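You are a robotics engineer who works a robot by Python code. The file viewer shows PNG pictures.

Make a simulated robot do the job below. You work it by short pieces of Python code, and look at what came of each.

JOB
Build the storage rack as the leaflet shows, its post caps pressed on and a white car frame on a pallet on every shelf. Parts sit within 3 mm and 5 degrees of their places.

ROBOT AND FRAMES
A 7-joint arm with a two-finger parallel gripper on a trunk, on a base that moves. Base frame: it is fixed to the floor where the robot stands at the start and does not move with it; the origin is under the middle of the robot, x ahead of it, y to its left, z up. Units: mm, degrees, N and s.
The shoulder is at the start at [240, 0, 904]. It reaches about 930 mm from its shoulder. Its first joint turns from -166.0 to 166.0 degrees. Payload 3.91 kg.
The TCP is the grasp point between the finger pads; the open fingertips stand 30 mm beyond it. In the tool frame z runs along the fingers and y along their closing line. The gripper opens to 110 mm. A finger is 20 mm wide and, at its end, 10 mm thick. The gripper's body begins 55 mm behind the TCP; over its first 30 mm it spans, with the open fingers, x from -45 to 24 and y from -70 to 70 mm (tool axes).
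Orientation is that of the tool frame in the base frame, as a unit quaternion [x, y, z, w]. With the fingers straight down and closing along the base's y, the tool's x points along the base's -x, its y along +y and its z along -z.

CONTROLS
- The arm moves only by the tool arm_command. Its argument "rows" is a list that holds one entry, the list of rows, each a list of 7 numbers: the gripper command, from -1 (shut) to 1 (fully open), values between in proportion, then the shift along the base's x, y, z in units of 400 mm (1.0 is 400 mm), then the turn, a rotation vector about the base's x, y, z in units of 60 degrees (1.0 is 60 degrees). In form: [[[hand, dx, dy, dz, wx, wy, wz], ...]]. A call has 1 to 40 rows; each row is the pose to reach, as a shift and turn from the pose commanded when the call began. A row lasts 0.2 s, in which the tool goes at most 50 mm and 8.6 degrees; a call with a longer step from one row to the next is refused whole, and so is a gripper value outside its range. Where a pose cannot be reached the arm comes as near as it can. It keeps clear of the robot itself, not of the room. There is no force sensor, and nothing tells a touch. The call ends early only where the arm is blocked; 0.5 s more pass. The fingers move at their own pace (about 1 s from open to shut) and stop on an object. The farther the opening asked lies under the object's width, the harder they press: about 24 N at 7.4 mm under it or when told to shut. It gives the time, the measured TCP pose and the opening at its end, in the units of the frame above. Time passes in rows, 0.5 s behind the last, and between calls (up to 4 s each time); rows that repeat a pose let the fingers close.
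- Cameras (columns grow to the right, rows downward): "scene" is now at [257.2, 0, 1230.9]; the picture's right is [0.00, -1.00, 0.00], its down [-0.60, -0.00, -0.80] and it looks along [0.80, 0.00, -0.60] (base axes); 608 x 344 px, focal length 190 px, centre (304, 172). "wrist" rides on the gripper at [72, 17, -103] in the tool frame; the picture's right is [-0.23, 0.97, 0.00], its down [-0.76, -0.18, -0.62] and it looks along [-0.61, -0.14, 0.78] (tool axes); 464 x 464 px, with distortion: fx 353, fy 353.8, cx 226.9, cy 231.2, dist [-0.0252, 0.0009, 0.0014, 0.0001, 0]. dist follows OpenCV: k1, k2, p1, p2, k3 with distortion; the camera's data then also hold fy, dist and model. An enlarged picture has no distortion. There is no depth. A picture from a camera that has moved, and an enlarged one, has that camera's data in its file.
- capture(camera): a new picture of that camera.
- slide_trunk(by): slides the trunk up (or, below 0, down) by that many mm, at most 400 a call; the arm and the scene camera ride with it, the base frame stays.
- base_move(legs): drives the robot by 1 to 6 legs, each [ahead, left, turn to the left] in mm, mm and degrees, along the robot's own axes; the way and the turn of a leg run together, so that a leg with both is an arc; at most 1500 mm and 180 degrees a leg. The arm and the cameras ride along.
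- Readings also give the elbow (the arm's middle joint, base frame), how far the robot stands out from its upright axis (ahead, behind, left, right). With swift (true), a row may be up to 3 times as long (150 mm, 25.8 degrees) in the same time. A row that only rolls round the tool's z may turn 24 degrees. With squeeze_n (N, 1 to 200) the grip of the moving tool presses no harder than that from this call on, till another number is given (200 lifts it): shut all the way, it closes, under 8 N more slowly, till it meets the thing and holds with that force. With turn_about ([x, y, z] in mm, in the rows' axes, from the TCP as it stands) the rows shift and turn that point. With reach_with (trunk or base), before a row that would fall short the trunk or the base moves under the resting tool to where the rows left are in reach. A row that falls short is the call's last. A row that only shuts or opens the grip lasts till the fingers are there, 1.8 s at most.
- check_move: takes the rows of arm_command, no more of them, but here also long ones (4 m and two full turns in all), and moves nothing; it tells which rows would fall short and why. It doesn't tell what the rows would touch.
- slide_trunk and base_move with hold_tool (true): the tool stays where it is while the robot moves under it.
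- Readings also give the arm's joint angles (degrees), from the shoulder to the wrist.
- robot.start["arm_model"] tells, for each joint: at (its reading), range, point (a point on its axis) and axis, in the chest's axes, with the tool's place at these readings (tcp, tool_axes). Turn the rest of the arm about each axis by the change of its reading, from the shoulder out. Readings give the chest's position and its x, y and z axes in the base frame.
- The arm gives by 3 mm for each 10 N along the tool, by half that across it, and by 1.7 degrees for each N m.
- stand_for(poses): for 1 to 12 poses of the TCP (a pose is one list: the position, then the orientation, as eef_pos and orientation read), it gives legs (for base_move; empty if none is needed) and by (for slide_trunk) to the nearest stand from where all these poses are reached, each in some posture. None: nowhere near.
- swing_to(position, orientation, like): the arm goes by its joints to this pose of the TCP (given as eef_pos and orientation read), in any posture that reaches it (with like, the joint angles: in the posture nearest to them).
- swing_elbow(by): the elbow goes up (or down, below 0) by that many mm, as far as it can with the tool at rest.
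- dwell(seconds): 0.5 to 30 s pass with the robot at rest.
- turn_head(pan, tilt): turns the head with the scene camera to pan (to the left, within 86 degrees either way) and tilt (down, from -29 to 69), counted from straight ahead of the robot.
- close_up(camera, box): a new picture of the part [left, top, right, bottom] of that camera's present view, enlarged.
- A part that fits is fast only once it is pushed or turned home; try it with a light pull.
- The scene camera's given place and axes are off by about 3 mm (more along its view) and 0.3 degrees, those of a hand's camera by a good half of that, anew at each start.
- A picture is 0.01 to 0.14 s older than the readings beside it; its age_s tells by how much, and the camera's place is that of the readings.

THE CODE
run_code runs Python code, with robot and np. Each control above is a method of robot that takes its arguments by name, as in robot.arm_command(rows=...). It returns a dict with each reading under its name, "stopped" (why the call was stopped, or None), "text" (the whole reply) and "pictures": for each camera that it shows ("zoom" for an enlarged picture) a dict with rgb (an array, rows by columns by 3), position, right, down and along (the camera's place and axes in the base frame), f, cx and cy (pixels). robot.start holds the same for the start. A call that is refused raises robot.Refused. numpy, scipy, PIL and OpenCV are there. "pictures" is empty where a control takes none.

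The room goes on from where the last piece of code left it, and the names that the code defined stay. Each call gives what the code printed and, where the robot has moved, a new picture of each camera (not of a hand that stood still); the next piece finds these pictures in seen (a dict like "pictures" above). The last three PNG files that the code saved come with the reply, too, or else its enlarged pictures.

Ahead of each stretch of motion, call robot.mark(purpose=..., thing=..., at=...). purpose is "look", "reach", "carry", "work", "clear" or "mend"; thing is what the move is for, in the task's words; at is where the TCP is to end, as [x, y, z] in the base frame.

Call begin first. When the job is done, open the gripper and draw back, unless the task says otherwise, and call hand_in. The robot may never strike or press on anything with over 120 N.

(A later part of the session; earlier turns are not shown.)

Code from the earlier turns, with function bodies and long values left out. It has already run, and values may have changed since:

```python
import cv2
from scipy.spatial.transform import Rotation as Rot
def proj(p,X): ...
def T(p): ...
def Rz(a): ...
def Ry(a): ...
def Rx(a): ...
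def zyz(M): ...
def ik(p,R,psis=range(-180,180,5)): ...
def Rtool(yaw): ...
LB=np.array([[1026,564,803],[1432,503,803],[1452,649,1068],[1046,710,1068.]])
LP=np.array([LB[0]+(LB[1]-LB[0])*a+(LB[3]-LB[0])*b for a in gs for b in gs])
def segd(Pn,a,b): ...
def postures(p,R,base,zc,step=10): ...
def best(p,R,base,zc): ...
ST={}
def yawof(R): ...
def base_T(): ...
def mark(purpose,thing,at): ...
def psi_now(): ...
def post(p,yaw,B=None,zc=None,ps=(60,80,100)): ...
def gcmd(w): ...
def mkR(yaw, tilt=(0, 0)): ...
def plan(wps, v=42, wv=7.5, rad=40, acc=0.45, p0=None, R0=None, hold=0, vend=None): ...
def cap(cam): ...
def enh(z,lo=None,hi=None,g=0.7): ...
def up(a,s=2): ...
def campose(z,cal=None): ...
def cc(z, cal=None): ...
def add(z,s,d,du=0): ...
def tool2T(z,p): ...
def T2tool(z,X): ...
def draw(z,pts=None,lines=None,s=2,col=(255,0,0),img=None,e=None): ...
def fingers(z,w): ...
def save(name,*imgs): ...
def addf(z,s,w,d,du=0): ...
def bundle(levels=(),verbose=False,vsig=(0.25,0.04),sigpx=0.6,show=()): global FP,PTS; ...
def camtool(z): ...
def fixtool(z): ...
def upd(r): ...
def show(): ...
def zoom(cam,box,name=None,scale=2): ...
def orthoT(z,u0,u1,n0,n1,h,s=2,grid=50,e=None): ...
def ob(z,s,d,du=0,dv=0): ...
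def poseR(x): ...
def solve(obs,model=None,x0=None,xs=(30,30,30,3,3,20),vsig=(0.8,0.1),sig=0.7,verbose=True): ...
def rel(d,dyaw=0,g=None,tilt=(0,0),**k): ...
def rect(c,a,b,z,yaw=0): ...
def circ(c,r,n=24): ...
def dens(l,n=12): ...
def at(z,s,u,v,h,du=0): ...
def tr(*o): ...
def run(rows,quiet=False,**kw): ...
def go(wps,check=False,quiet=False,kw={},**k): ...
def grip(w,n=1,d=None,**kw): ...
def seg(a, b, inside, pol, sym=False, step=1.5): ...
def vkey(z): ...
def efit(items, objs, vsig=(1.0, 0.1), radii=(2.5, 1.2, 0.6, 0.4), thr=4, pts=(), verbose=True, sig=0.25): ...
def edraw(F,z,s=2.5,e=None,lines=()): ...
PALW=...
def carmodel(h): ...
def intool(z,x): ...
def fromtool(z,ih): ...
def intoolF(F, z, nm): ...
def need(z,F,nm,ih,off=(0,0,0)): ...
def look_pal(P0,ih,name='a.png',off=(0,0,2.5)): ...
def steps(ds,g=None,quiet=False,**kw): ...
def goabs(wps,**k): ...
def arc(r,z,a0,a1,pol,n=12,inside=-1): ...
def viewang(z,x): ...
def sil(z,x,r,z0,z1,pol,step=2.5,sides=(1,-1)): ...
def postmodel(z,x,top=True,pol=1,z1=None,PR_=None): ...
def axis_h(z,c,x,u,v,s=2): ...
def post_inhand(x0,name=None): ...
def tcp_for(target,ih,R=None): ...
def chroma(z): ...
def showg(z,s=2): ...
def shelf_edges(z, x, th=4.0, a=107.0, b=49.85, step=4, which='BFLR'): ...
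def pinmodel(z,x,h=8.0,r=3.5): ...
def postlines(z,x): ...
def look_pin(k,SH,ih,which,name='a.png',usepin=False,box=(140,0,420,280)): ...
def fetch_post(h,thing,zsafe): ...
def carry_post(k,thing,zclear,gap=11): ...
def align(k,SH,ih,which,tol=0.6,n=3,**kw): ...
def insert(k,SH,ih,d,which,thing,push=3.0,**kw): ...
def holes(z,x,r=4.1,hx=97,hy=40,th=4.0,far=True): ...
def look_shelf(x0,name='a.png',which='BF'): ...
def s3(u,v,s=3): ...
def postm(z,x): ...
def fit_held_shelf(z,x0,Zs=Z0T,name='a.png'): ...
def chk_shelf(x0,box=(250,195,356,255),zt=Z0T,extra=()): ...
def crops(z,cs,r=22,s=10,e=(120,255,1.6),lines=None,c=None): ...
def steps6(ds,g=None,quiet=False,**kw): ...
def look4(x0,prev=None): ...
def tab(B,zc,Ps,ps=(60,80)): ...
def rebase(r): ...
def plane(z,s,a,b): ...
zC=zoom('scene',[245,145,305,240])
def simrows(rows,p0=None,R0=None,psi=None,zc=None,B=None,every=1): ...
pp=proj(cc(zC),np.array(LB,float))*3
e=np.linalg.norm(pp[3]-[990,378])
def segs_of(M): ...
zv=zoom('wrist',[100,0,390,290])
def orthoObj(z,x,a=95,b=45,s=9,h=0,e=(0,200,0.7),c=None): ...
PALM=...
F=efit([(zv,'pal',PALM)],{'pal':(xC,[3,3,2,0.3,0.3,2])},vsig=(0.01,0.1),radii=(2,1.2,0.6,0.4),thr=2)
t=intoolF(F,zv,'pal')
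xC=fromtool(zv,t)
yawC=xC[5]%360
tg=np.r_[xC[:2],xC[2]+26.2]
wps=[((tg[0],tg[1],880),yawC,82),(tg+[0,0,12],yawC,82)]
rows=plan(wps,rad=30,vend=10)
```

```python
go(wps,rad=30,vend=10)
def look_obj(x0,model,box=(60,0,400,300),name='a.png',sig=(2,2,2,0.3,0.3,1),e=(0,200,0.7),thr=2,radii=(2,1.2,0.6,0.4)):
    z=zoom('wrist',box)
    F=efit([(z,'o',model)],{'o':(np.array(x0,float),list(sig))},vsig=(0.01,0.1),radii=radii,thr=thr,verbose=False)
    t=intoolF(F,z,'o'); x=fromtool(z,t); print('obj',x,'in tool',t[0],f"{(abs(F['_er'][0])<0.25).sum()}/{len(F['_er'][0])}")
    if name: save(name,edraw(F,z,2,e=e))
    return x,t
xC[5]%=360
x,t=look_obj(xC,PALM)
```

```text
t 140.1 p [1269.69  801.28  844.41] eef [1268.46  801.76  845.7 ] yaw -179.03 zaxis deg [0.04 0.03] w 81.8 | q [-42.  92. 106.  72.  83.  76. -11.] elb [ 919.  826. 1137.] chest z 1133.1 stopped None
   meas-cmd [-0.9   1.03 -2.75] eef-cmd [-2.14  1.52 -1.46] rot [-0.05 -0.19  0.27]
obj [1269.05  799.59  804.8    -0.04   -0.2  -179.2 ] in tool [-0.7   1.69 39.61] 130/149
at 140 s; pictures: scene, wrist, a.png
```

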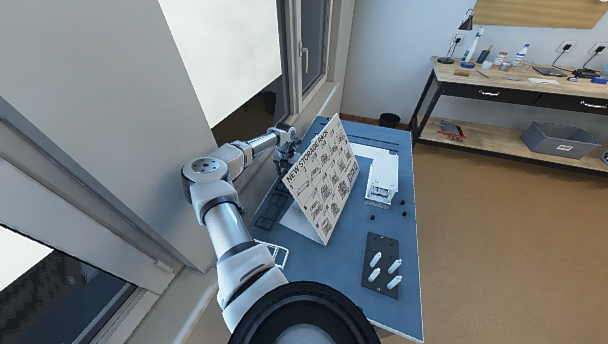

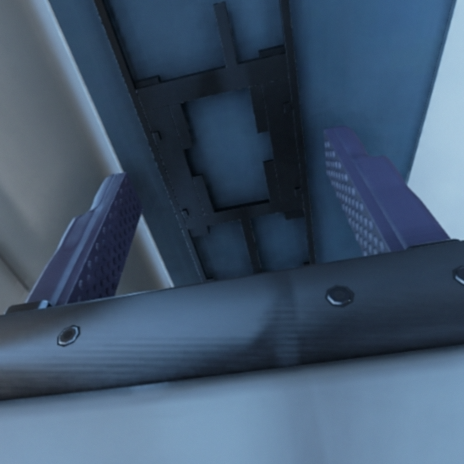

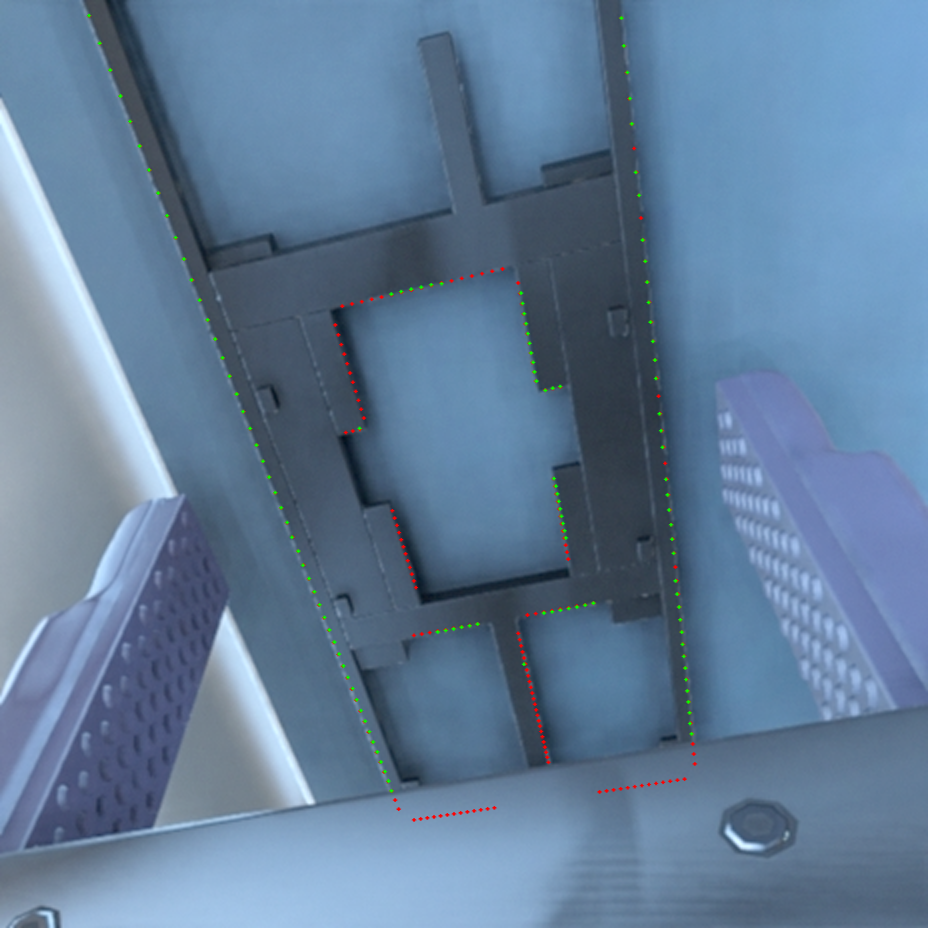

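```python
d=x[:3]+[0,0,25.9]-ST['p']; print(d)
steps([(d[0]*0.5,d[1]*0.7,d[2]*0.4),(d[0],d[1],d[2]*0.8),(d[0],d[1],d[2])],g=76)
x,t=look_obj(np.r_[x[:5],x[5]%360],PALM,name=None)
assert 24.3<t[0][2]<27.5
grip(54)
x,ihp=look_obj(np.r_[x[:5],x[5]%360],PALM); print(ihp[1])
```

```text
[ -0.64  -1.68 -13.71]
t 141.2 p [1267.44  799.57  832.39] eef [1268.55  797.68  833.  ] yaw -179.01 zaxis deg [0.07 0.09] w 75.5 | q [-41.  91. 106.  73.  84.  74. -11.] elb [ 922.  826. 1126.] chest z 1133.1 stopped None
   meas-cmd [-2.51  1.01 -1.06] eef-cmd [-1.41 -0.88 -0.45] rot [ 0.01 -0.22  0.28]
obj [1268.69  800.8   805.76   -0.04   -0.22 -179.12] in tool [ 1.23 -1.17 26.64] 103/119
grip 54 -> 65.3 None [1267.4   799.68  832.49]
obj [1268.7   799.73  805.74   -0.06   -0.31 -179.01] in tool [ 1.27  0.03 26.76] 115/133
[[-1. -0. -0.]
 [-0.  1. -0.]
 [ 0. -0. -1.]]
at 142 s; pictures: scene, wrist, a.png
```

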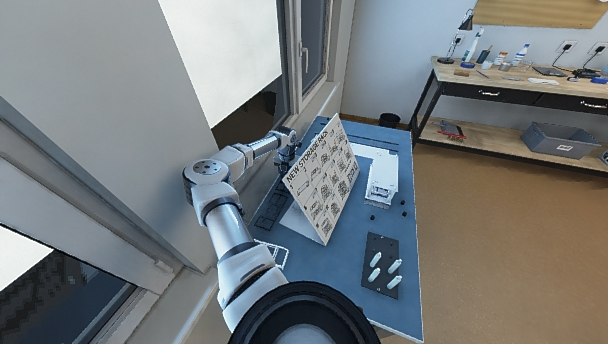

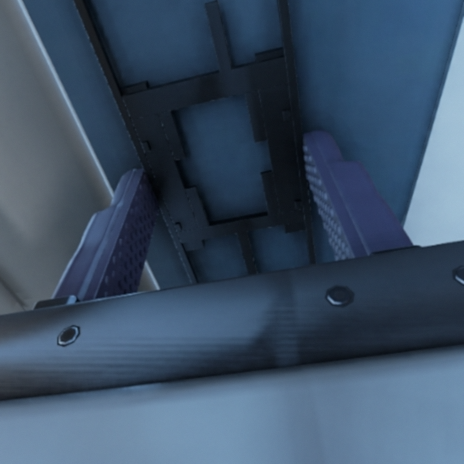

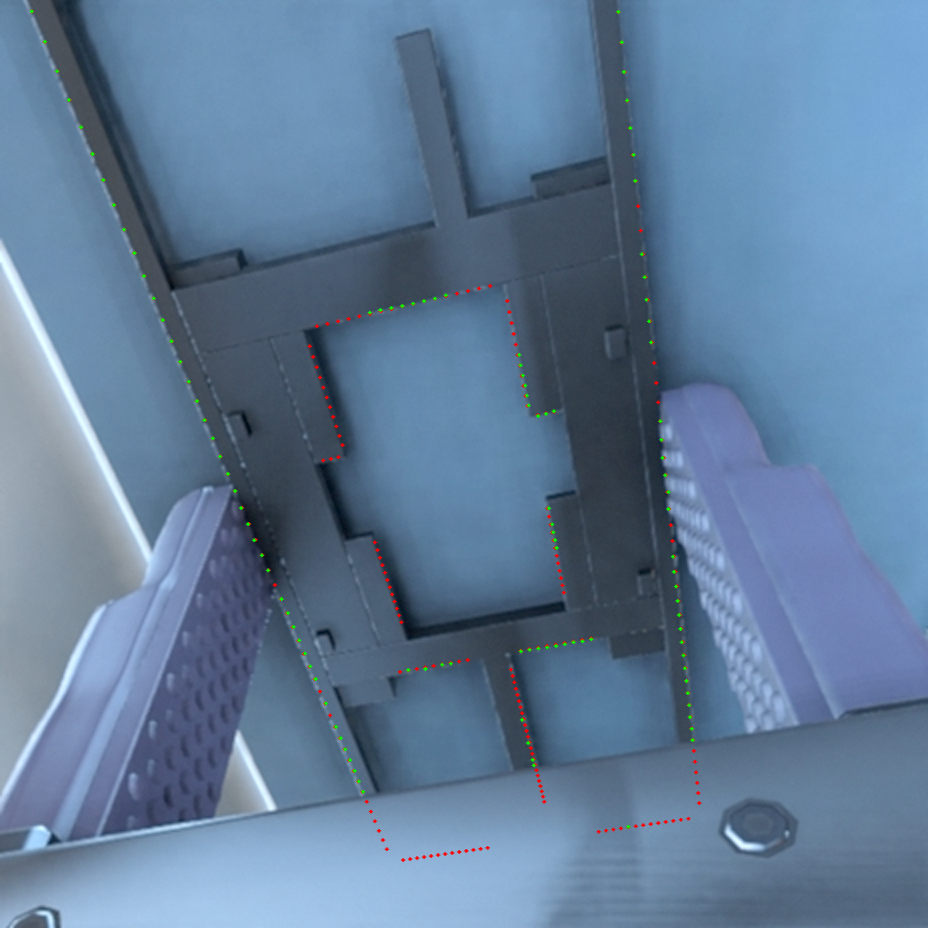

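```python
p=ST['p']
wps=[((p[0],p[1],885),181,54),((1288,800,1010),170,54),((1300,795,1147),138,54),((1345,570,1147),68,54),((1371,412,1075),16,54),((1372.5,404.5,1000),0,54)]
rows=plan(wps,rad=[25,40,55,60,45]); print(len(rows)); simrows(rows,every=2)
# pallet corners against the leaflet
cl=[]
for r in rows:
    r=np.array(r); P_=ST['p']+T(r[1:4]*400); R=Rot.from_rotvec(T(np.radians(r[4:7]*60))).as_matrix()@ST['R']
    tp=np.array([P_+R@[a,b,33] for a in (-83,0,83) for b in (-33,33)]); cl.append(round(np.min(np.linalg.norm(LP[:,None]-tp[None],axis=2))))
print(cl); print(robot.check_move(rows=[rows])['text'])
```

```text
29
0 [1267.  800.  842.] yaw -179 q [-42, 92, 106, 73, 84, 75, -11] elb [ 917.  824. 1134.] arm clr 59 hand clr 123
2 [1272.  800.  912.] yaw 179 q [-42, 97, 102, 73, 80, 80, -8] elb [ 915.  823. 1170.] arm clr 80 hand clr 91
4 [1285.  800.  994.] yaw 171 q [-40, 103, 98, 68, 75, 87, 2] elb [ 924.  810. 1208.] arm clr 117 hand clr 57
6 [1293.  798. 1067.] yaw 157 q [-37, 108, 96, 62, 72, 93, 19] elb [ 933.  793. 1239.] arm clr 146 hand clr 74
8 [1299.  793. 1127.] yaw 142 q [-34, 112, 94, 55, 70, 99, 36] elb [ 944.  772. 1264.] arm clr 154 hand clr 73
10 [1307.  759. 1147.] yaw 127 q [-31, 113, 93, 55, 69, 101, 48] elb [ 954.  757. 1273.] arm clr 155 hand clr 64
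12 [1317.  710. 1147.] yaw 112 q [-28, 113, 93, 58, 69, 100, 57] elb [ 965.  744. 1275.] arm clr 150 hand clr 49
14 [1327.  662. 1147.] yaw 97 q [-24, 114, 92, 59, 69, 100, 67] elb [ 979.  727. 1276.] arm clr 144 hand clr 49
16 [1336.  614. 1147.] yaw 82 q [-20, 114, 92, 59, 69, 100, 78] elb [ 995.  706. 1276.] arm clr 139 hand clr 65
18 [1345.  566. 1142.] yaw 67 q [-15, 113, 93, 58, 69, 100, 89] elb [1011.  682. 1273.] arm clr 135 hand clr 86
20 [1353.  520. 1124.] yaw 52 q [-10, 112, 94, 58, 70, 98, 100] elb [1026.  660. 1264.] arm clr 129 hand clr 105
22 [1361.  475. 1104.] yaw 37 q [-5, 110, 95, 56, 71, 97, 112] elb [1040.  634. 1253.] arm clr 125 hand clr 125
24 [1368.  430. 1082.] yaw 22 q [1, 108, 96, 54, 72, 96, 124] elb [1054.  603. 1241.] arm clr 127 hand clr 147
26 [1372.  408. 1032.] yaw 7 q [3, 104, 98, 55, 74, 92, 137] elb [1062.  594. 1217.] arm clr 112 hand clr 138
28 [1372.  405. 1000.] yaw 0 q [3, 102, 99, 56, 75, 89, 143] elb [1065.  596. 1202.] arm clr 99 hand clr 125
[192, 178, 161, 147, 131, 103, 78, 61, 56, 52, 46, 50, 48, 46, 46, 52, 56, 46, 42, 46, 59, 74, 92, 111, 130, 141, 141, 138, 137]
every row is in reach
at 142 s; pictures: scene, wrist
```

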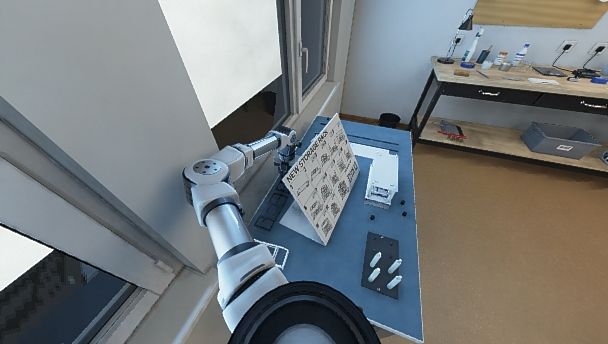

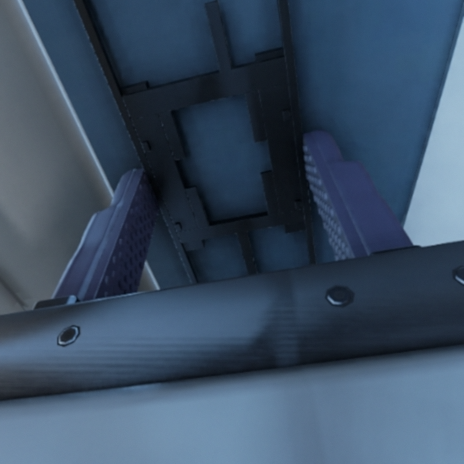

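```python
mark('carry','second pallet',[1372.5,404.5,927.6])
go(wps,rad=[25,40,55,60,45])
zv=zoom('wrist',[60,0,400,340]); save('a.png',up(enh(zv),2))
zs=zoom('scene',[335,165,435,222]); save('b.png',up(enh(zs),3))
```

```text
t 148.3 p [1373.35  402.63  998.64] eef [1372.29  403.39  999.6 ] yaw 0.31 zaxis deg [ 0.06 -0.  ] w 65.2 | q [  3.  97.  91.  56.  84.  94. 141.] elb [1072.  597. 1175.] chest z 1133.1 stopped None
   meas-cmd [-1.71 -0.75 -2.32] eef-cmd [-2.77  0.01 -1.36] rot [-0.03  0.16  0.6 ]
at 148 s; pictures: scene, wrist, a.png, b.png
```

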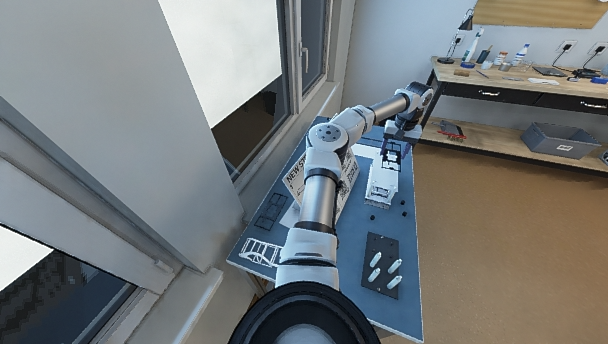

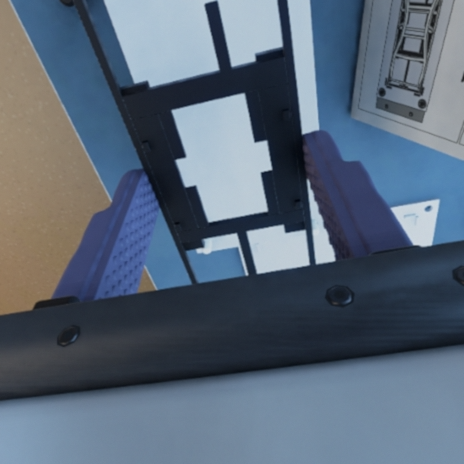

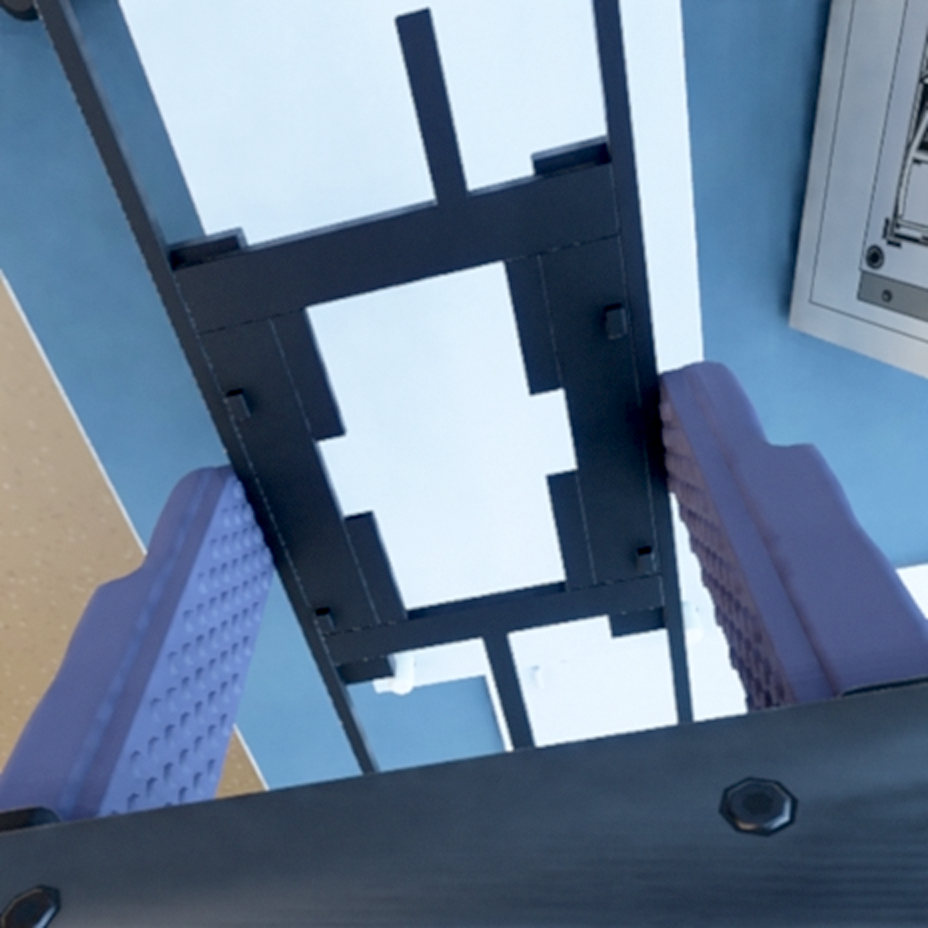

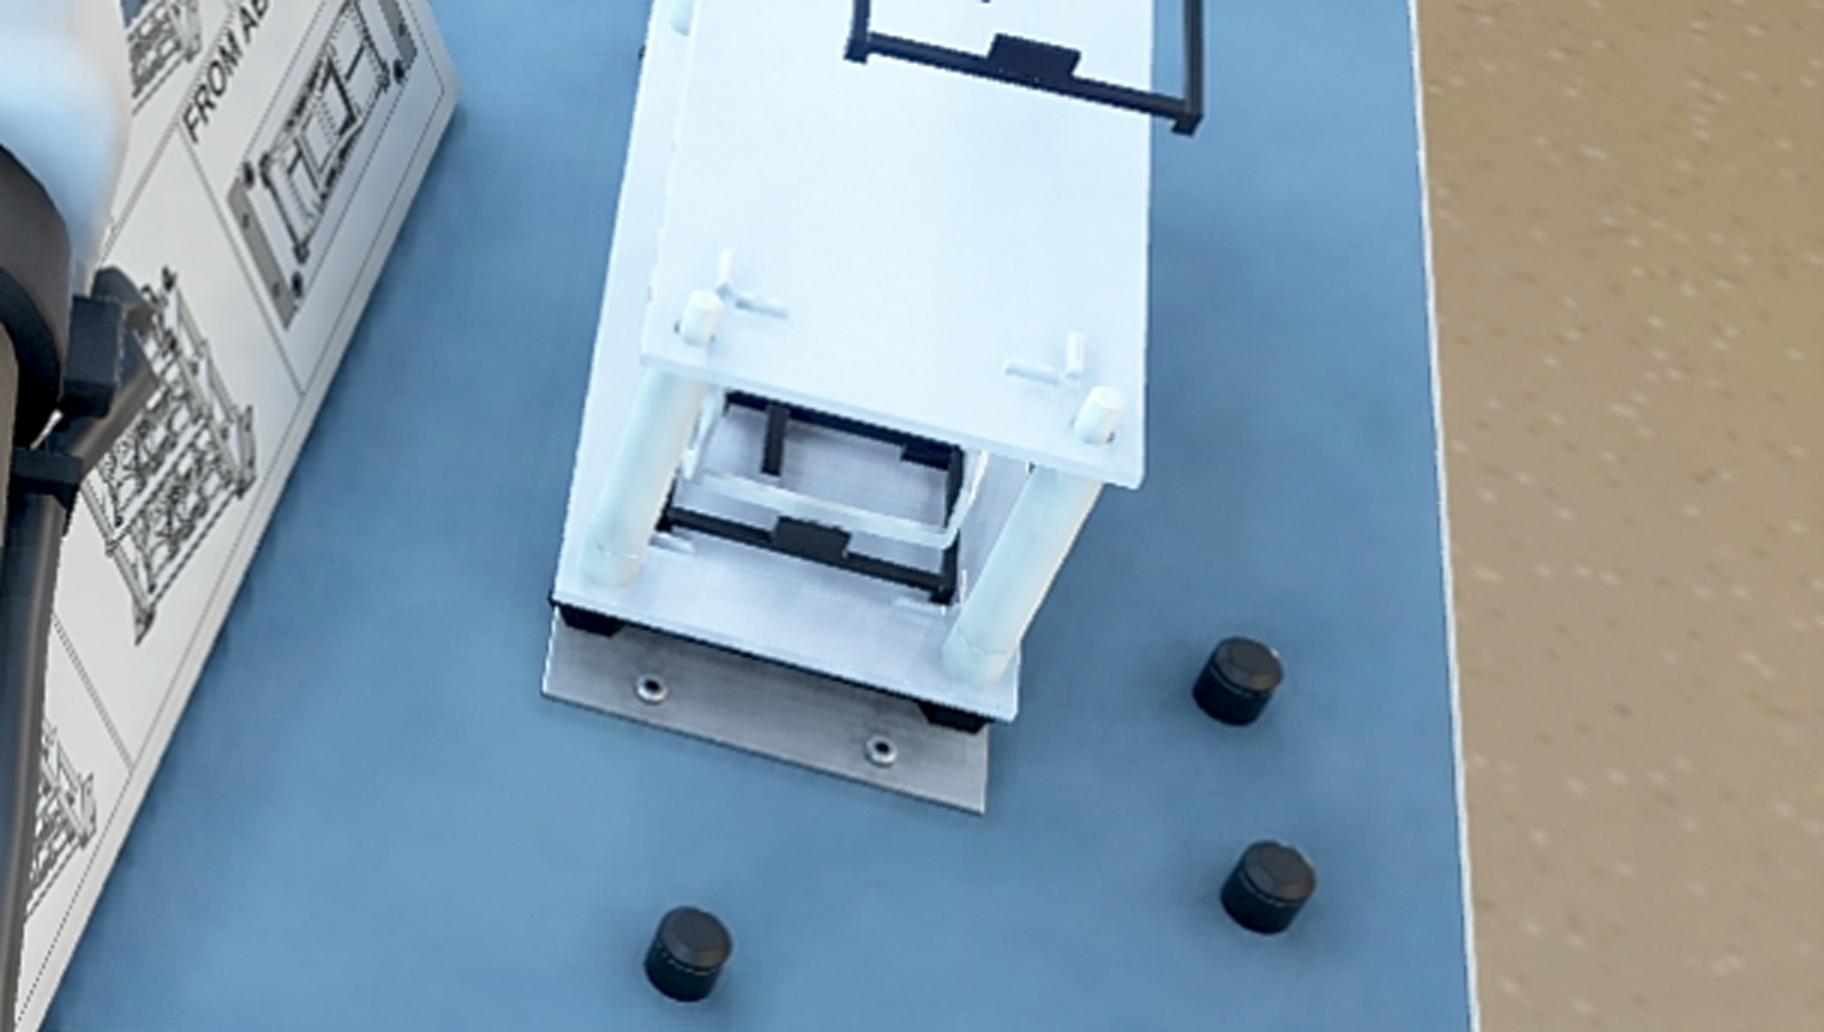

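```python
SH1=np.array([1371.4,404.55,894.9,0,0,0.0])
def look_sh_pal(SH,ih,which='BFR',name='a.png',box=(60,0,400,340),model=None,fitih=True):
    z=zoom('wrist',box); xp=fromtool(z,ih)
    it=[(z,'sh',shelf_edges(z,SH,which=which,step=2))]; ob={'sh':(SH,[0.3,0.3,0.3,0.05,0.05,0.1])}
    F=efit(it,ob,vsig=(1.3,0.15),radii=(3,1.5,0.8,0.4),verbose=False,thr=6)
    print('inliers',(abs(F['_er'][0])<0.25).sum(),len(F['_er'][0]))
    d=need(z,F,'sh',ih,(0,0,5.9))
    if name: save(name,edraw(F,z,2))
    return d
x,ihp2=look_obj(fromtool(zv,ihp),PALM,name='b.png',thr=6,e=(0,255,0.7)); print(ihp[0],np.degrees(Rot.from_matrix(ihp2[1]@ihp[1].T).as_rotvec()))
d=look_sh_pal(SH1,ihp)
```

```text
obj [1371.94  402.69  972.34   -0.09   -0.01    0.37] in tool [ 1.43  0.07 26.3 ] 175/189
[ 1.27  0.03 26.76] [ 0.26 -0.18 -0.06]
inliers 86 90
need [ -1.42   2.42 -69.78  -0.18  -0.15  -0.29]
at 148 s; pictures: b.png, a.png
```

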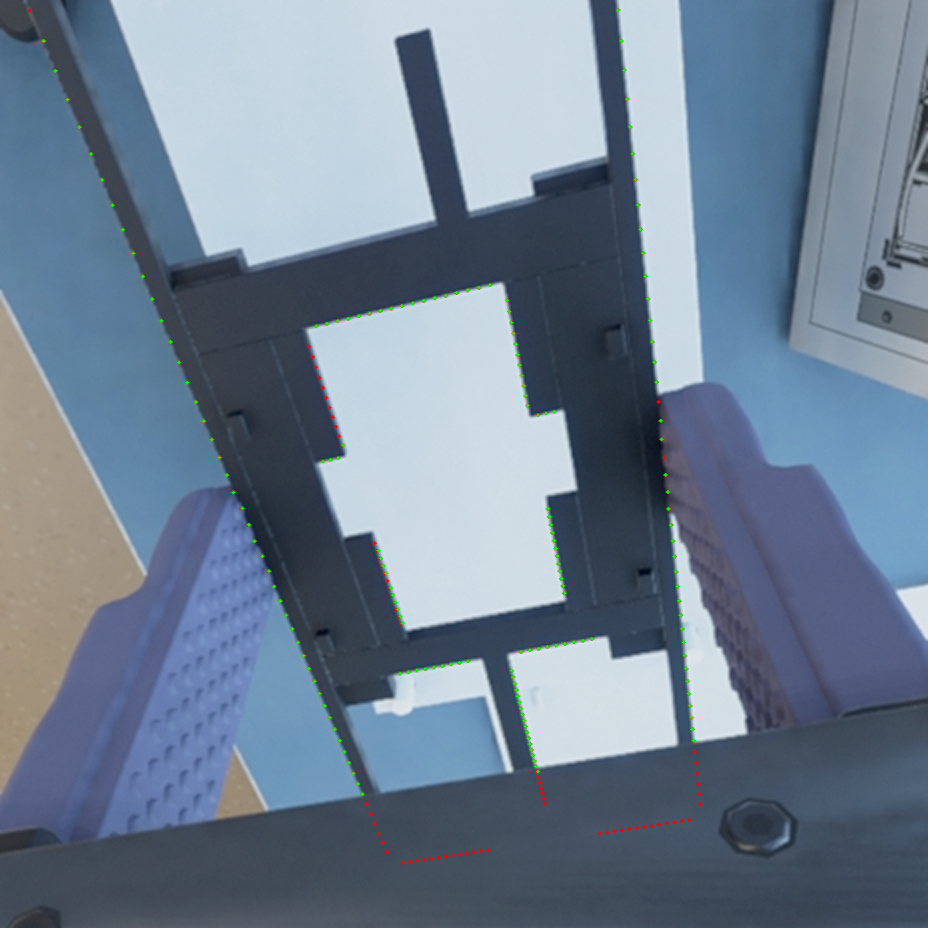

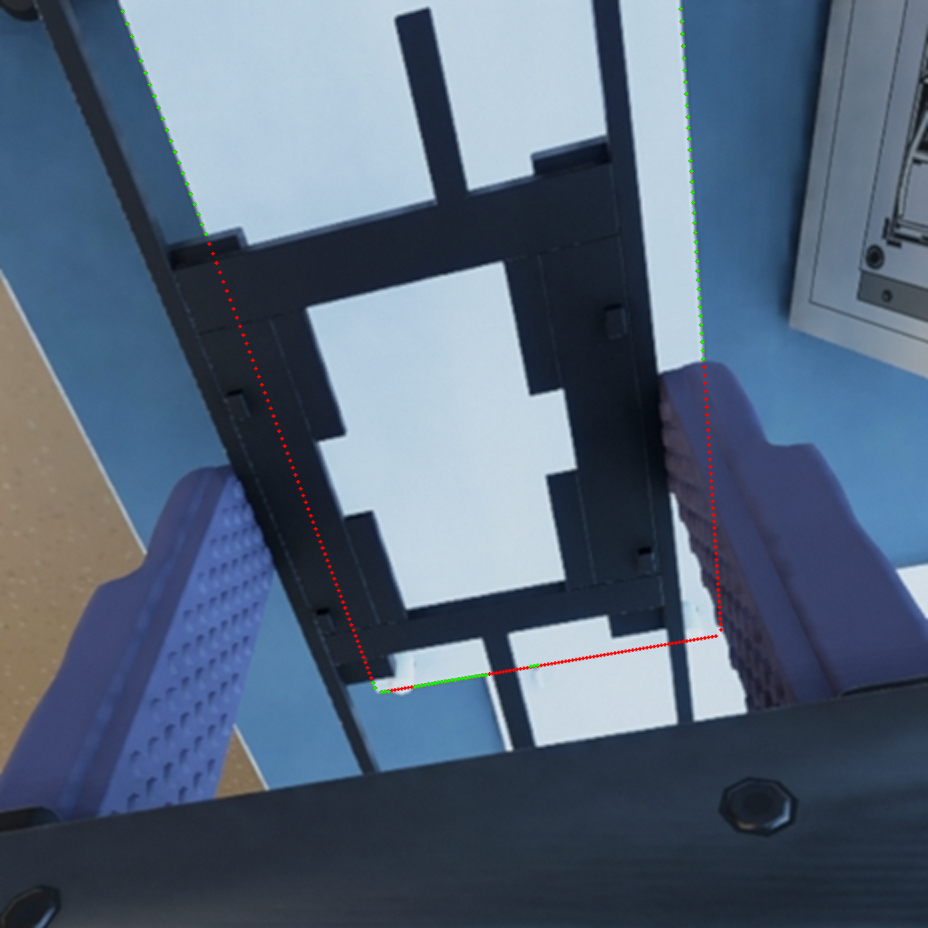

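```python
ihp=ihp2
go([rel((-1.0,2.2,-62),-0.3)],vend=8)
d=look_sh_pal(SH1,ihp,which='BF')
zs=zoom('scene',[335,148,435,205])
def palout(z,x):
    o=poseR(x).T@(cc(z)['position']-np.array(x[:3])); m=[]
    m+=seg((-80,32.7,-3.0 if o[1]>32.7 else 0),(80,32.7,-3.0 if o[1]>32.7 else 0),(0,-1,0),-1,False,3)
    m+=seg((-80,-32.7,-3.0 if o[1]<-32.7 else 0),(80,-32.7,-3.0 if o[1]<-32.7 else 0),(0,1,0),-1,False,3)
    return m
xp=fromtool(zv,ihp) if False else np.r_[ST['p']+ST['R']@ihp[0],0,0,0]
F=efit([(zs,'sh',shelf_edges(zs,SH1,step=2))],{'sh':(SH1,[0.2,0.2,0.2,0.05,0.05,0.1])},vsig=(1.5,0.15))
L=[rect(SH1[:2],82.6,32.7,SH1[2]),rect(SH1[:2],82.6,32.7,xp[2])]
save('b.png',edraw(F,zs,3,e=(0,255,1.3),lines=L))
```

```text
t 149.6 p [1373.08  404.35  937.28] eef [1372.46  403.5   936.9 ] yaw -0.27 zaxis deg [-0.06 -0.  ] w 65.2 | q [  2.  93.  93.  57.  86.  89. 141.] elb [1072.  600. 1147.] chest z 1133.1 stopped None
   meas-cmd [-0.98 -1.23 -1.68] eef-cmd [-1.6  -2.08 -2.06] rot [-0.03  0.28  0.32]
inliers 80 80
need [-0.18  1.07 -7.89  0.1  -0.13  0.16]
sh [1371.4   404.56  894.96   -0.01    0.05   -0.05] sd [0.2  0.2  0.2  0.05 0.04 0.07]
 views [('scene', [0.6, 2.49, 2.07, 0.08, -0.07, 0.03])]
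 edges [('scene', 'sh', '205/237/406', 0.07)] pts []
at 150 s; pictures: scene, wrist, a.png, b.png
```

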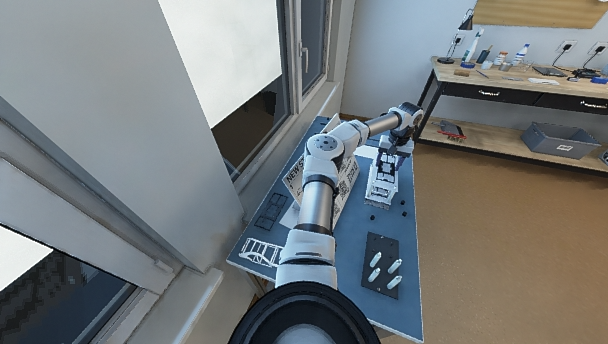

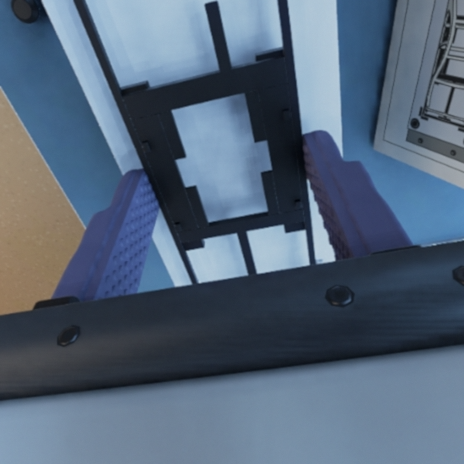

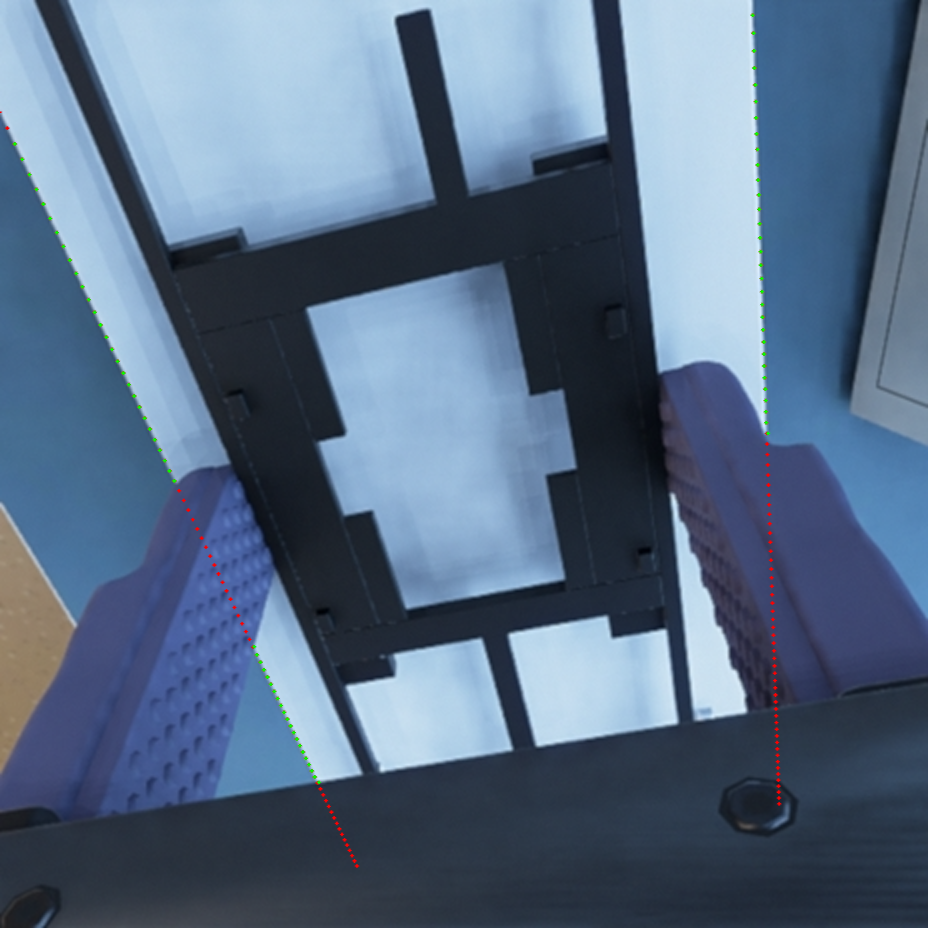

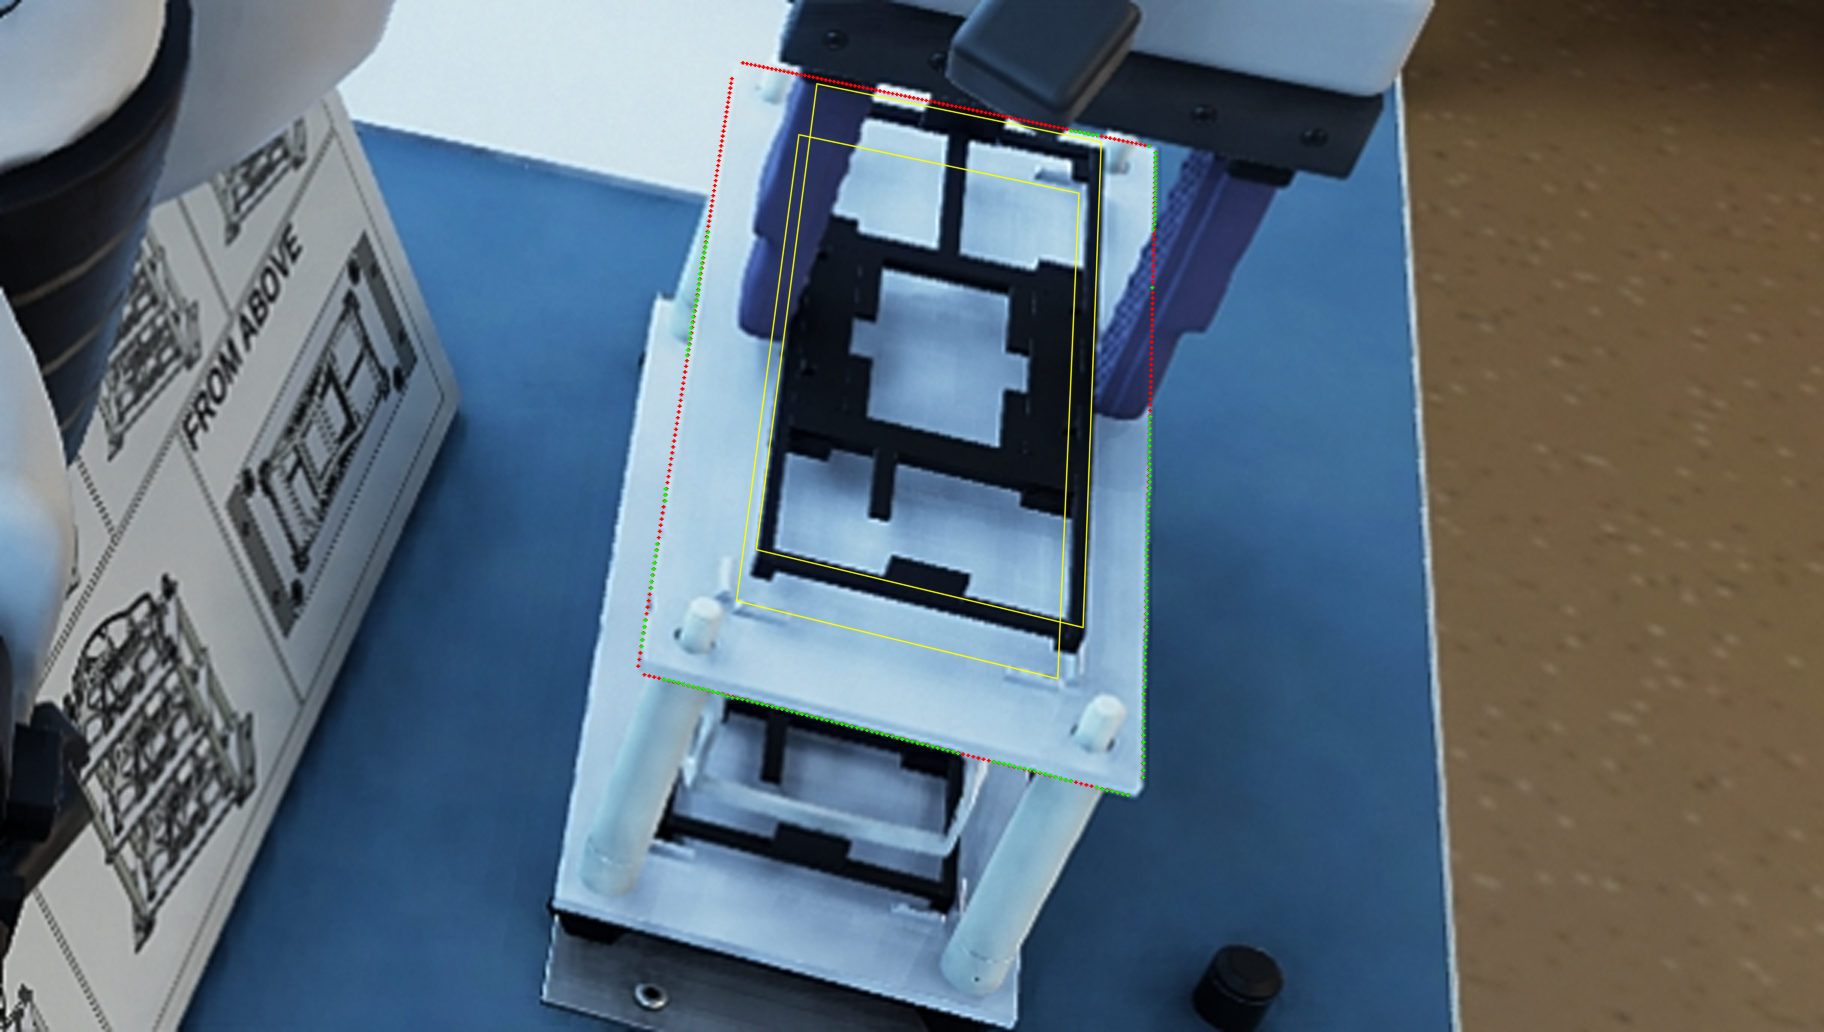

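```python
PALS=(seg((-30.7,-12,0),(-30.7,12,0),(-1,0,0),-1)+seg((31.9,4,0),(31.9,18,0),(-1,0,0),-1,True)+seg((-78.7,11,0),(-78.7,28,0),(-1,0,0),-1,True)
 +seg((-80,-32.7,0),(-10,-32.7,0),(0,1,0),-1,False,2)+seg((4,14.1,0),(22,14.1,0),(0,1,0),-1)+seg((-29,14.1,0),(-12,14.1,0),(0,1,0),-1)+seg((35,-2.3,0),(72,-2.3,0),(0,1,0),-1)+seg((-76,29.8,0),(-46,29.8,0),(0,1,0),-1))
def scene_pal(zs,SH,xp,name='b.png',sz=0.4):
    F=efit([(zs,'sh',shelf_edges(zs,SH,step=2)),(zs,'pal',PALS)],{'sh':(SH,[0.2,0.2,0.2,0.05,0.05,0.1]),'pal':(xp,[2,2,sz,0.15,0.15,0.4])},vsig=(1.5,0.15),radii=(2.5,1.5,0.8,0.6))
    save(name,edraw(F,zs,3,e=(0,255,1.3))); return F
F=scene_pal(zs,SH1,np.array([1371.6,403.5,908.7,0,0,-0.16]))
```

```text
sh [1371.41  404.56  894.84   -0.01    0.07   -0.05] sd [0.2  0.2  0.19 0.05 0.04 0.07]
pal [1370.68  403.56  909.22   -0.01   -0.2    -0.05] sd [0.46 0.22 0.33 0.11 0.07 0.08]
 views [('scene', [0.72, 2.68, 2.66, 0.09, -0.07, 0.03])]
 edges [('scene', 'sh', '206/241/406', 0.07), ('scene', 'pal', '158/158/158', 0.05)] pts []
at 150 s; pictures: b.png
```

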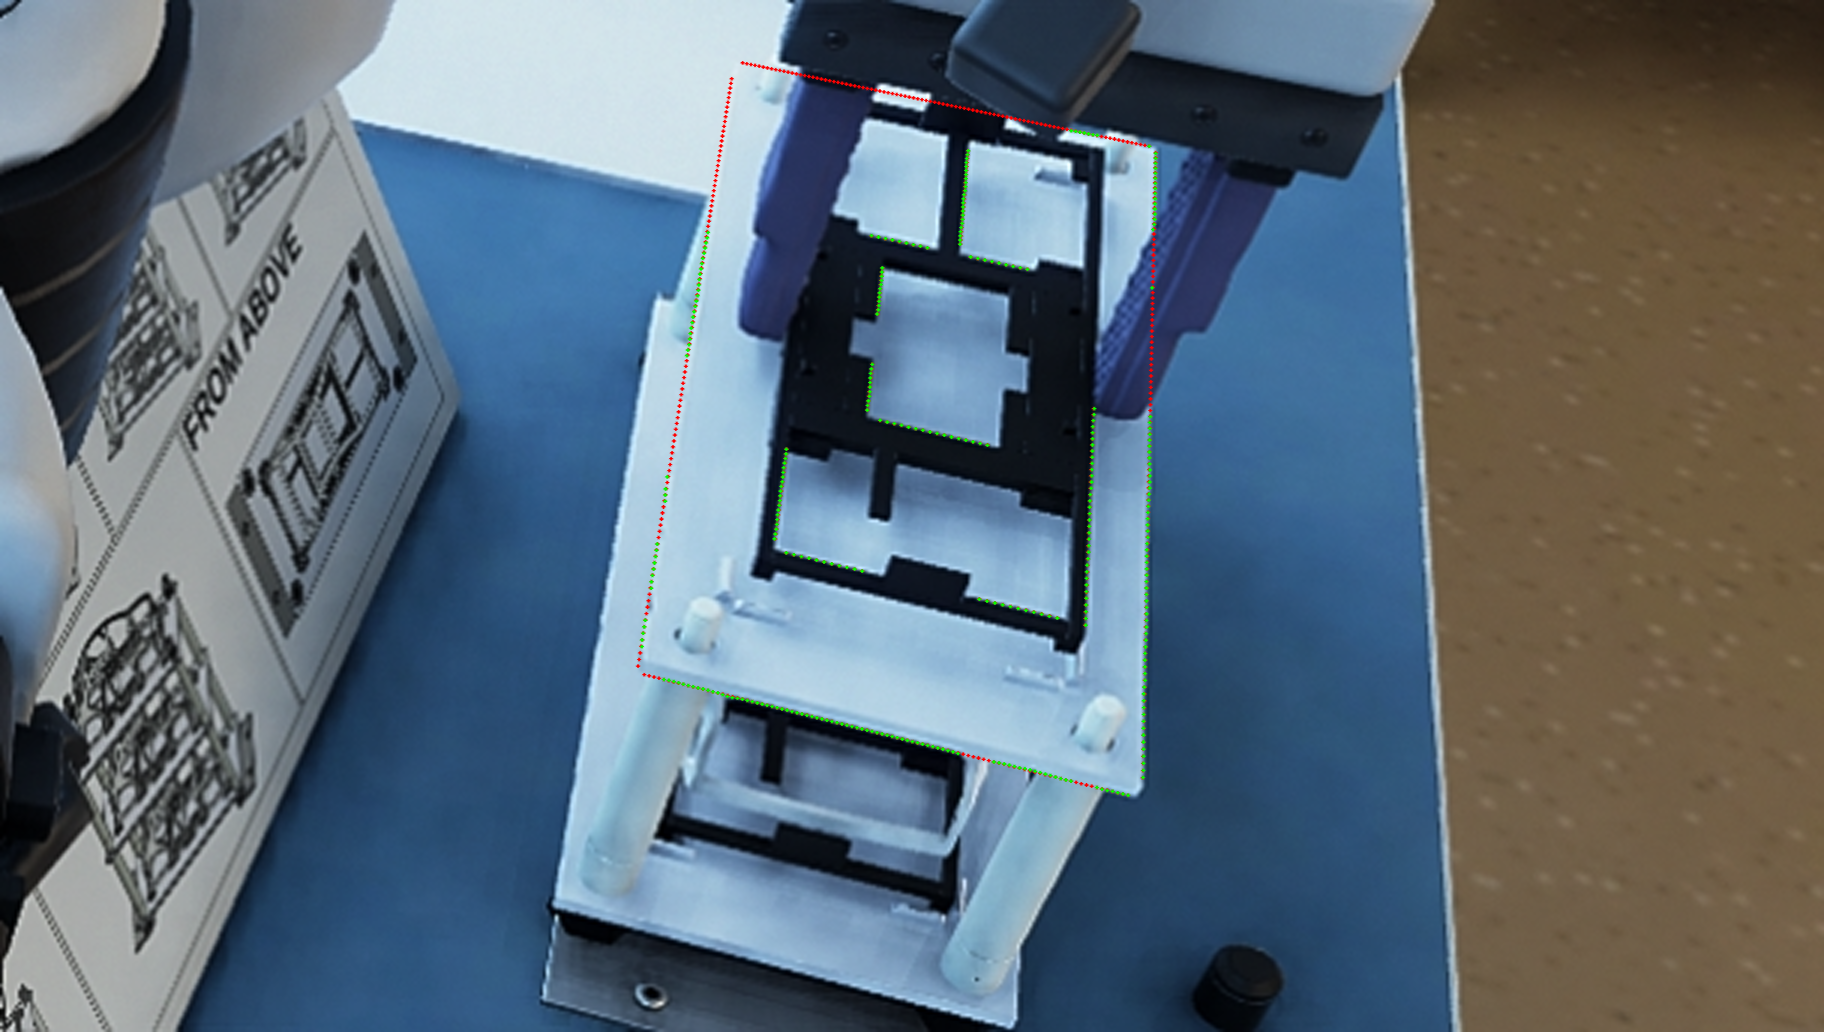

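```python
steps([(0.3,1.0,-3,0.1),(0.3,1.0,-6.3,0.1),(0.3,1.0,-9.2,0.1)])
d=look_sh_pal(SH1,ihp,which='BF',name=None)
zs=zoom('scene',[335,148,435,205]); F=scene_pal(zs,SH1,np.array([1371.2,404.5,900.8,0,0,0]))
x,t=look_obj(fromtool(cap('wrist'),ihp),PALM,name=None,thr=6)
```

```text
t 150.5 p [1373.31  405.2   928.55] eef [1373.56  405.13  929.3 ] yaw -0.27 zaxis deg [-0.16  0.01] w 65.2 | q [  2.  92.  94.  57.  86.  88. 142.] elb [1070.  602. 1144.] chest z 1133.3 stopped None
   meas-cmd [-1.05 -1.38 -1.2 ] eef-cmd [-0.8  -1.44 -0.46] rot [-0.02  0.38  0.21]
inliers 71 71
need [-0.35 -0.6  -0.4   0.07 -0.25  0.11]
sh [1371.41  404.56  894.84   -0.      0.04   -0.05] sd [0.2  0.2  0.19 0.05 0.05 0.07]
pal [1371.37  405.21  901.26   -0.07    0.08   -0.05] sd [0.47 0.22 0.35 0.12 0.14 0.09]
 views [('scene', [0.49, 2.59, 1.57, 0.05, -0.08, 0.04])]
 edges [('scene', 'sh', '200/284/406', 0.1), ('scene', 'pal', '124/126/158', 0.05)] pts []
obj [1371.83  405.28  902.24   -0.1     0.22   -0.2 ] in tool [ 1.41  0.07 26.32] 166/189
at 151 s; pictures: scene, wrist, b.png
```

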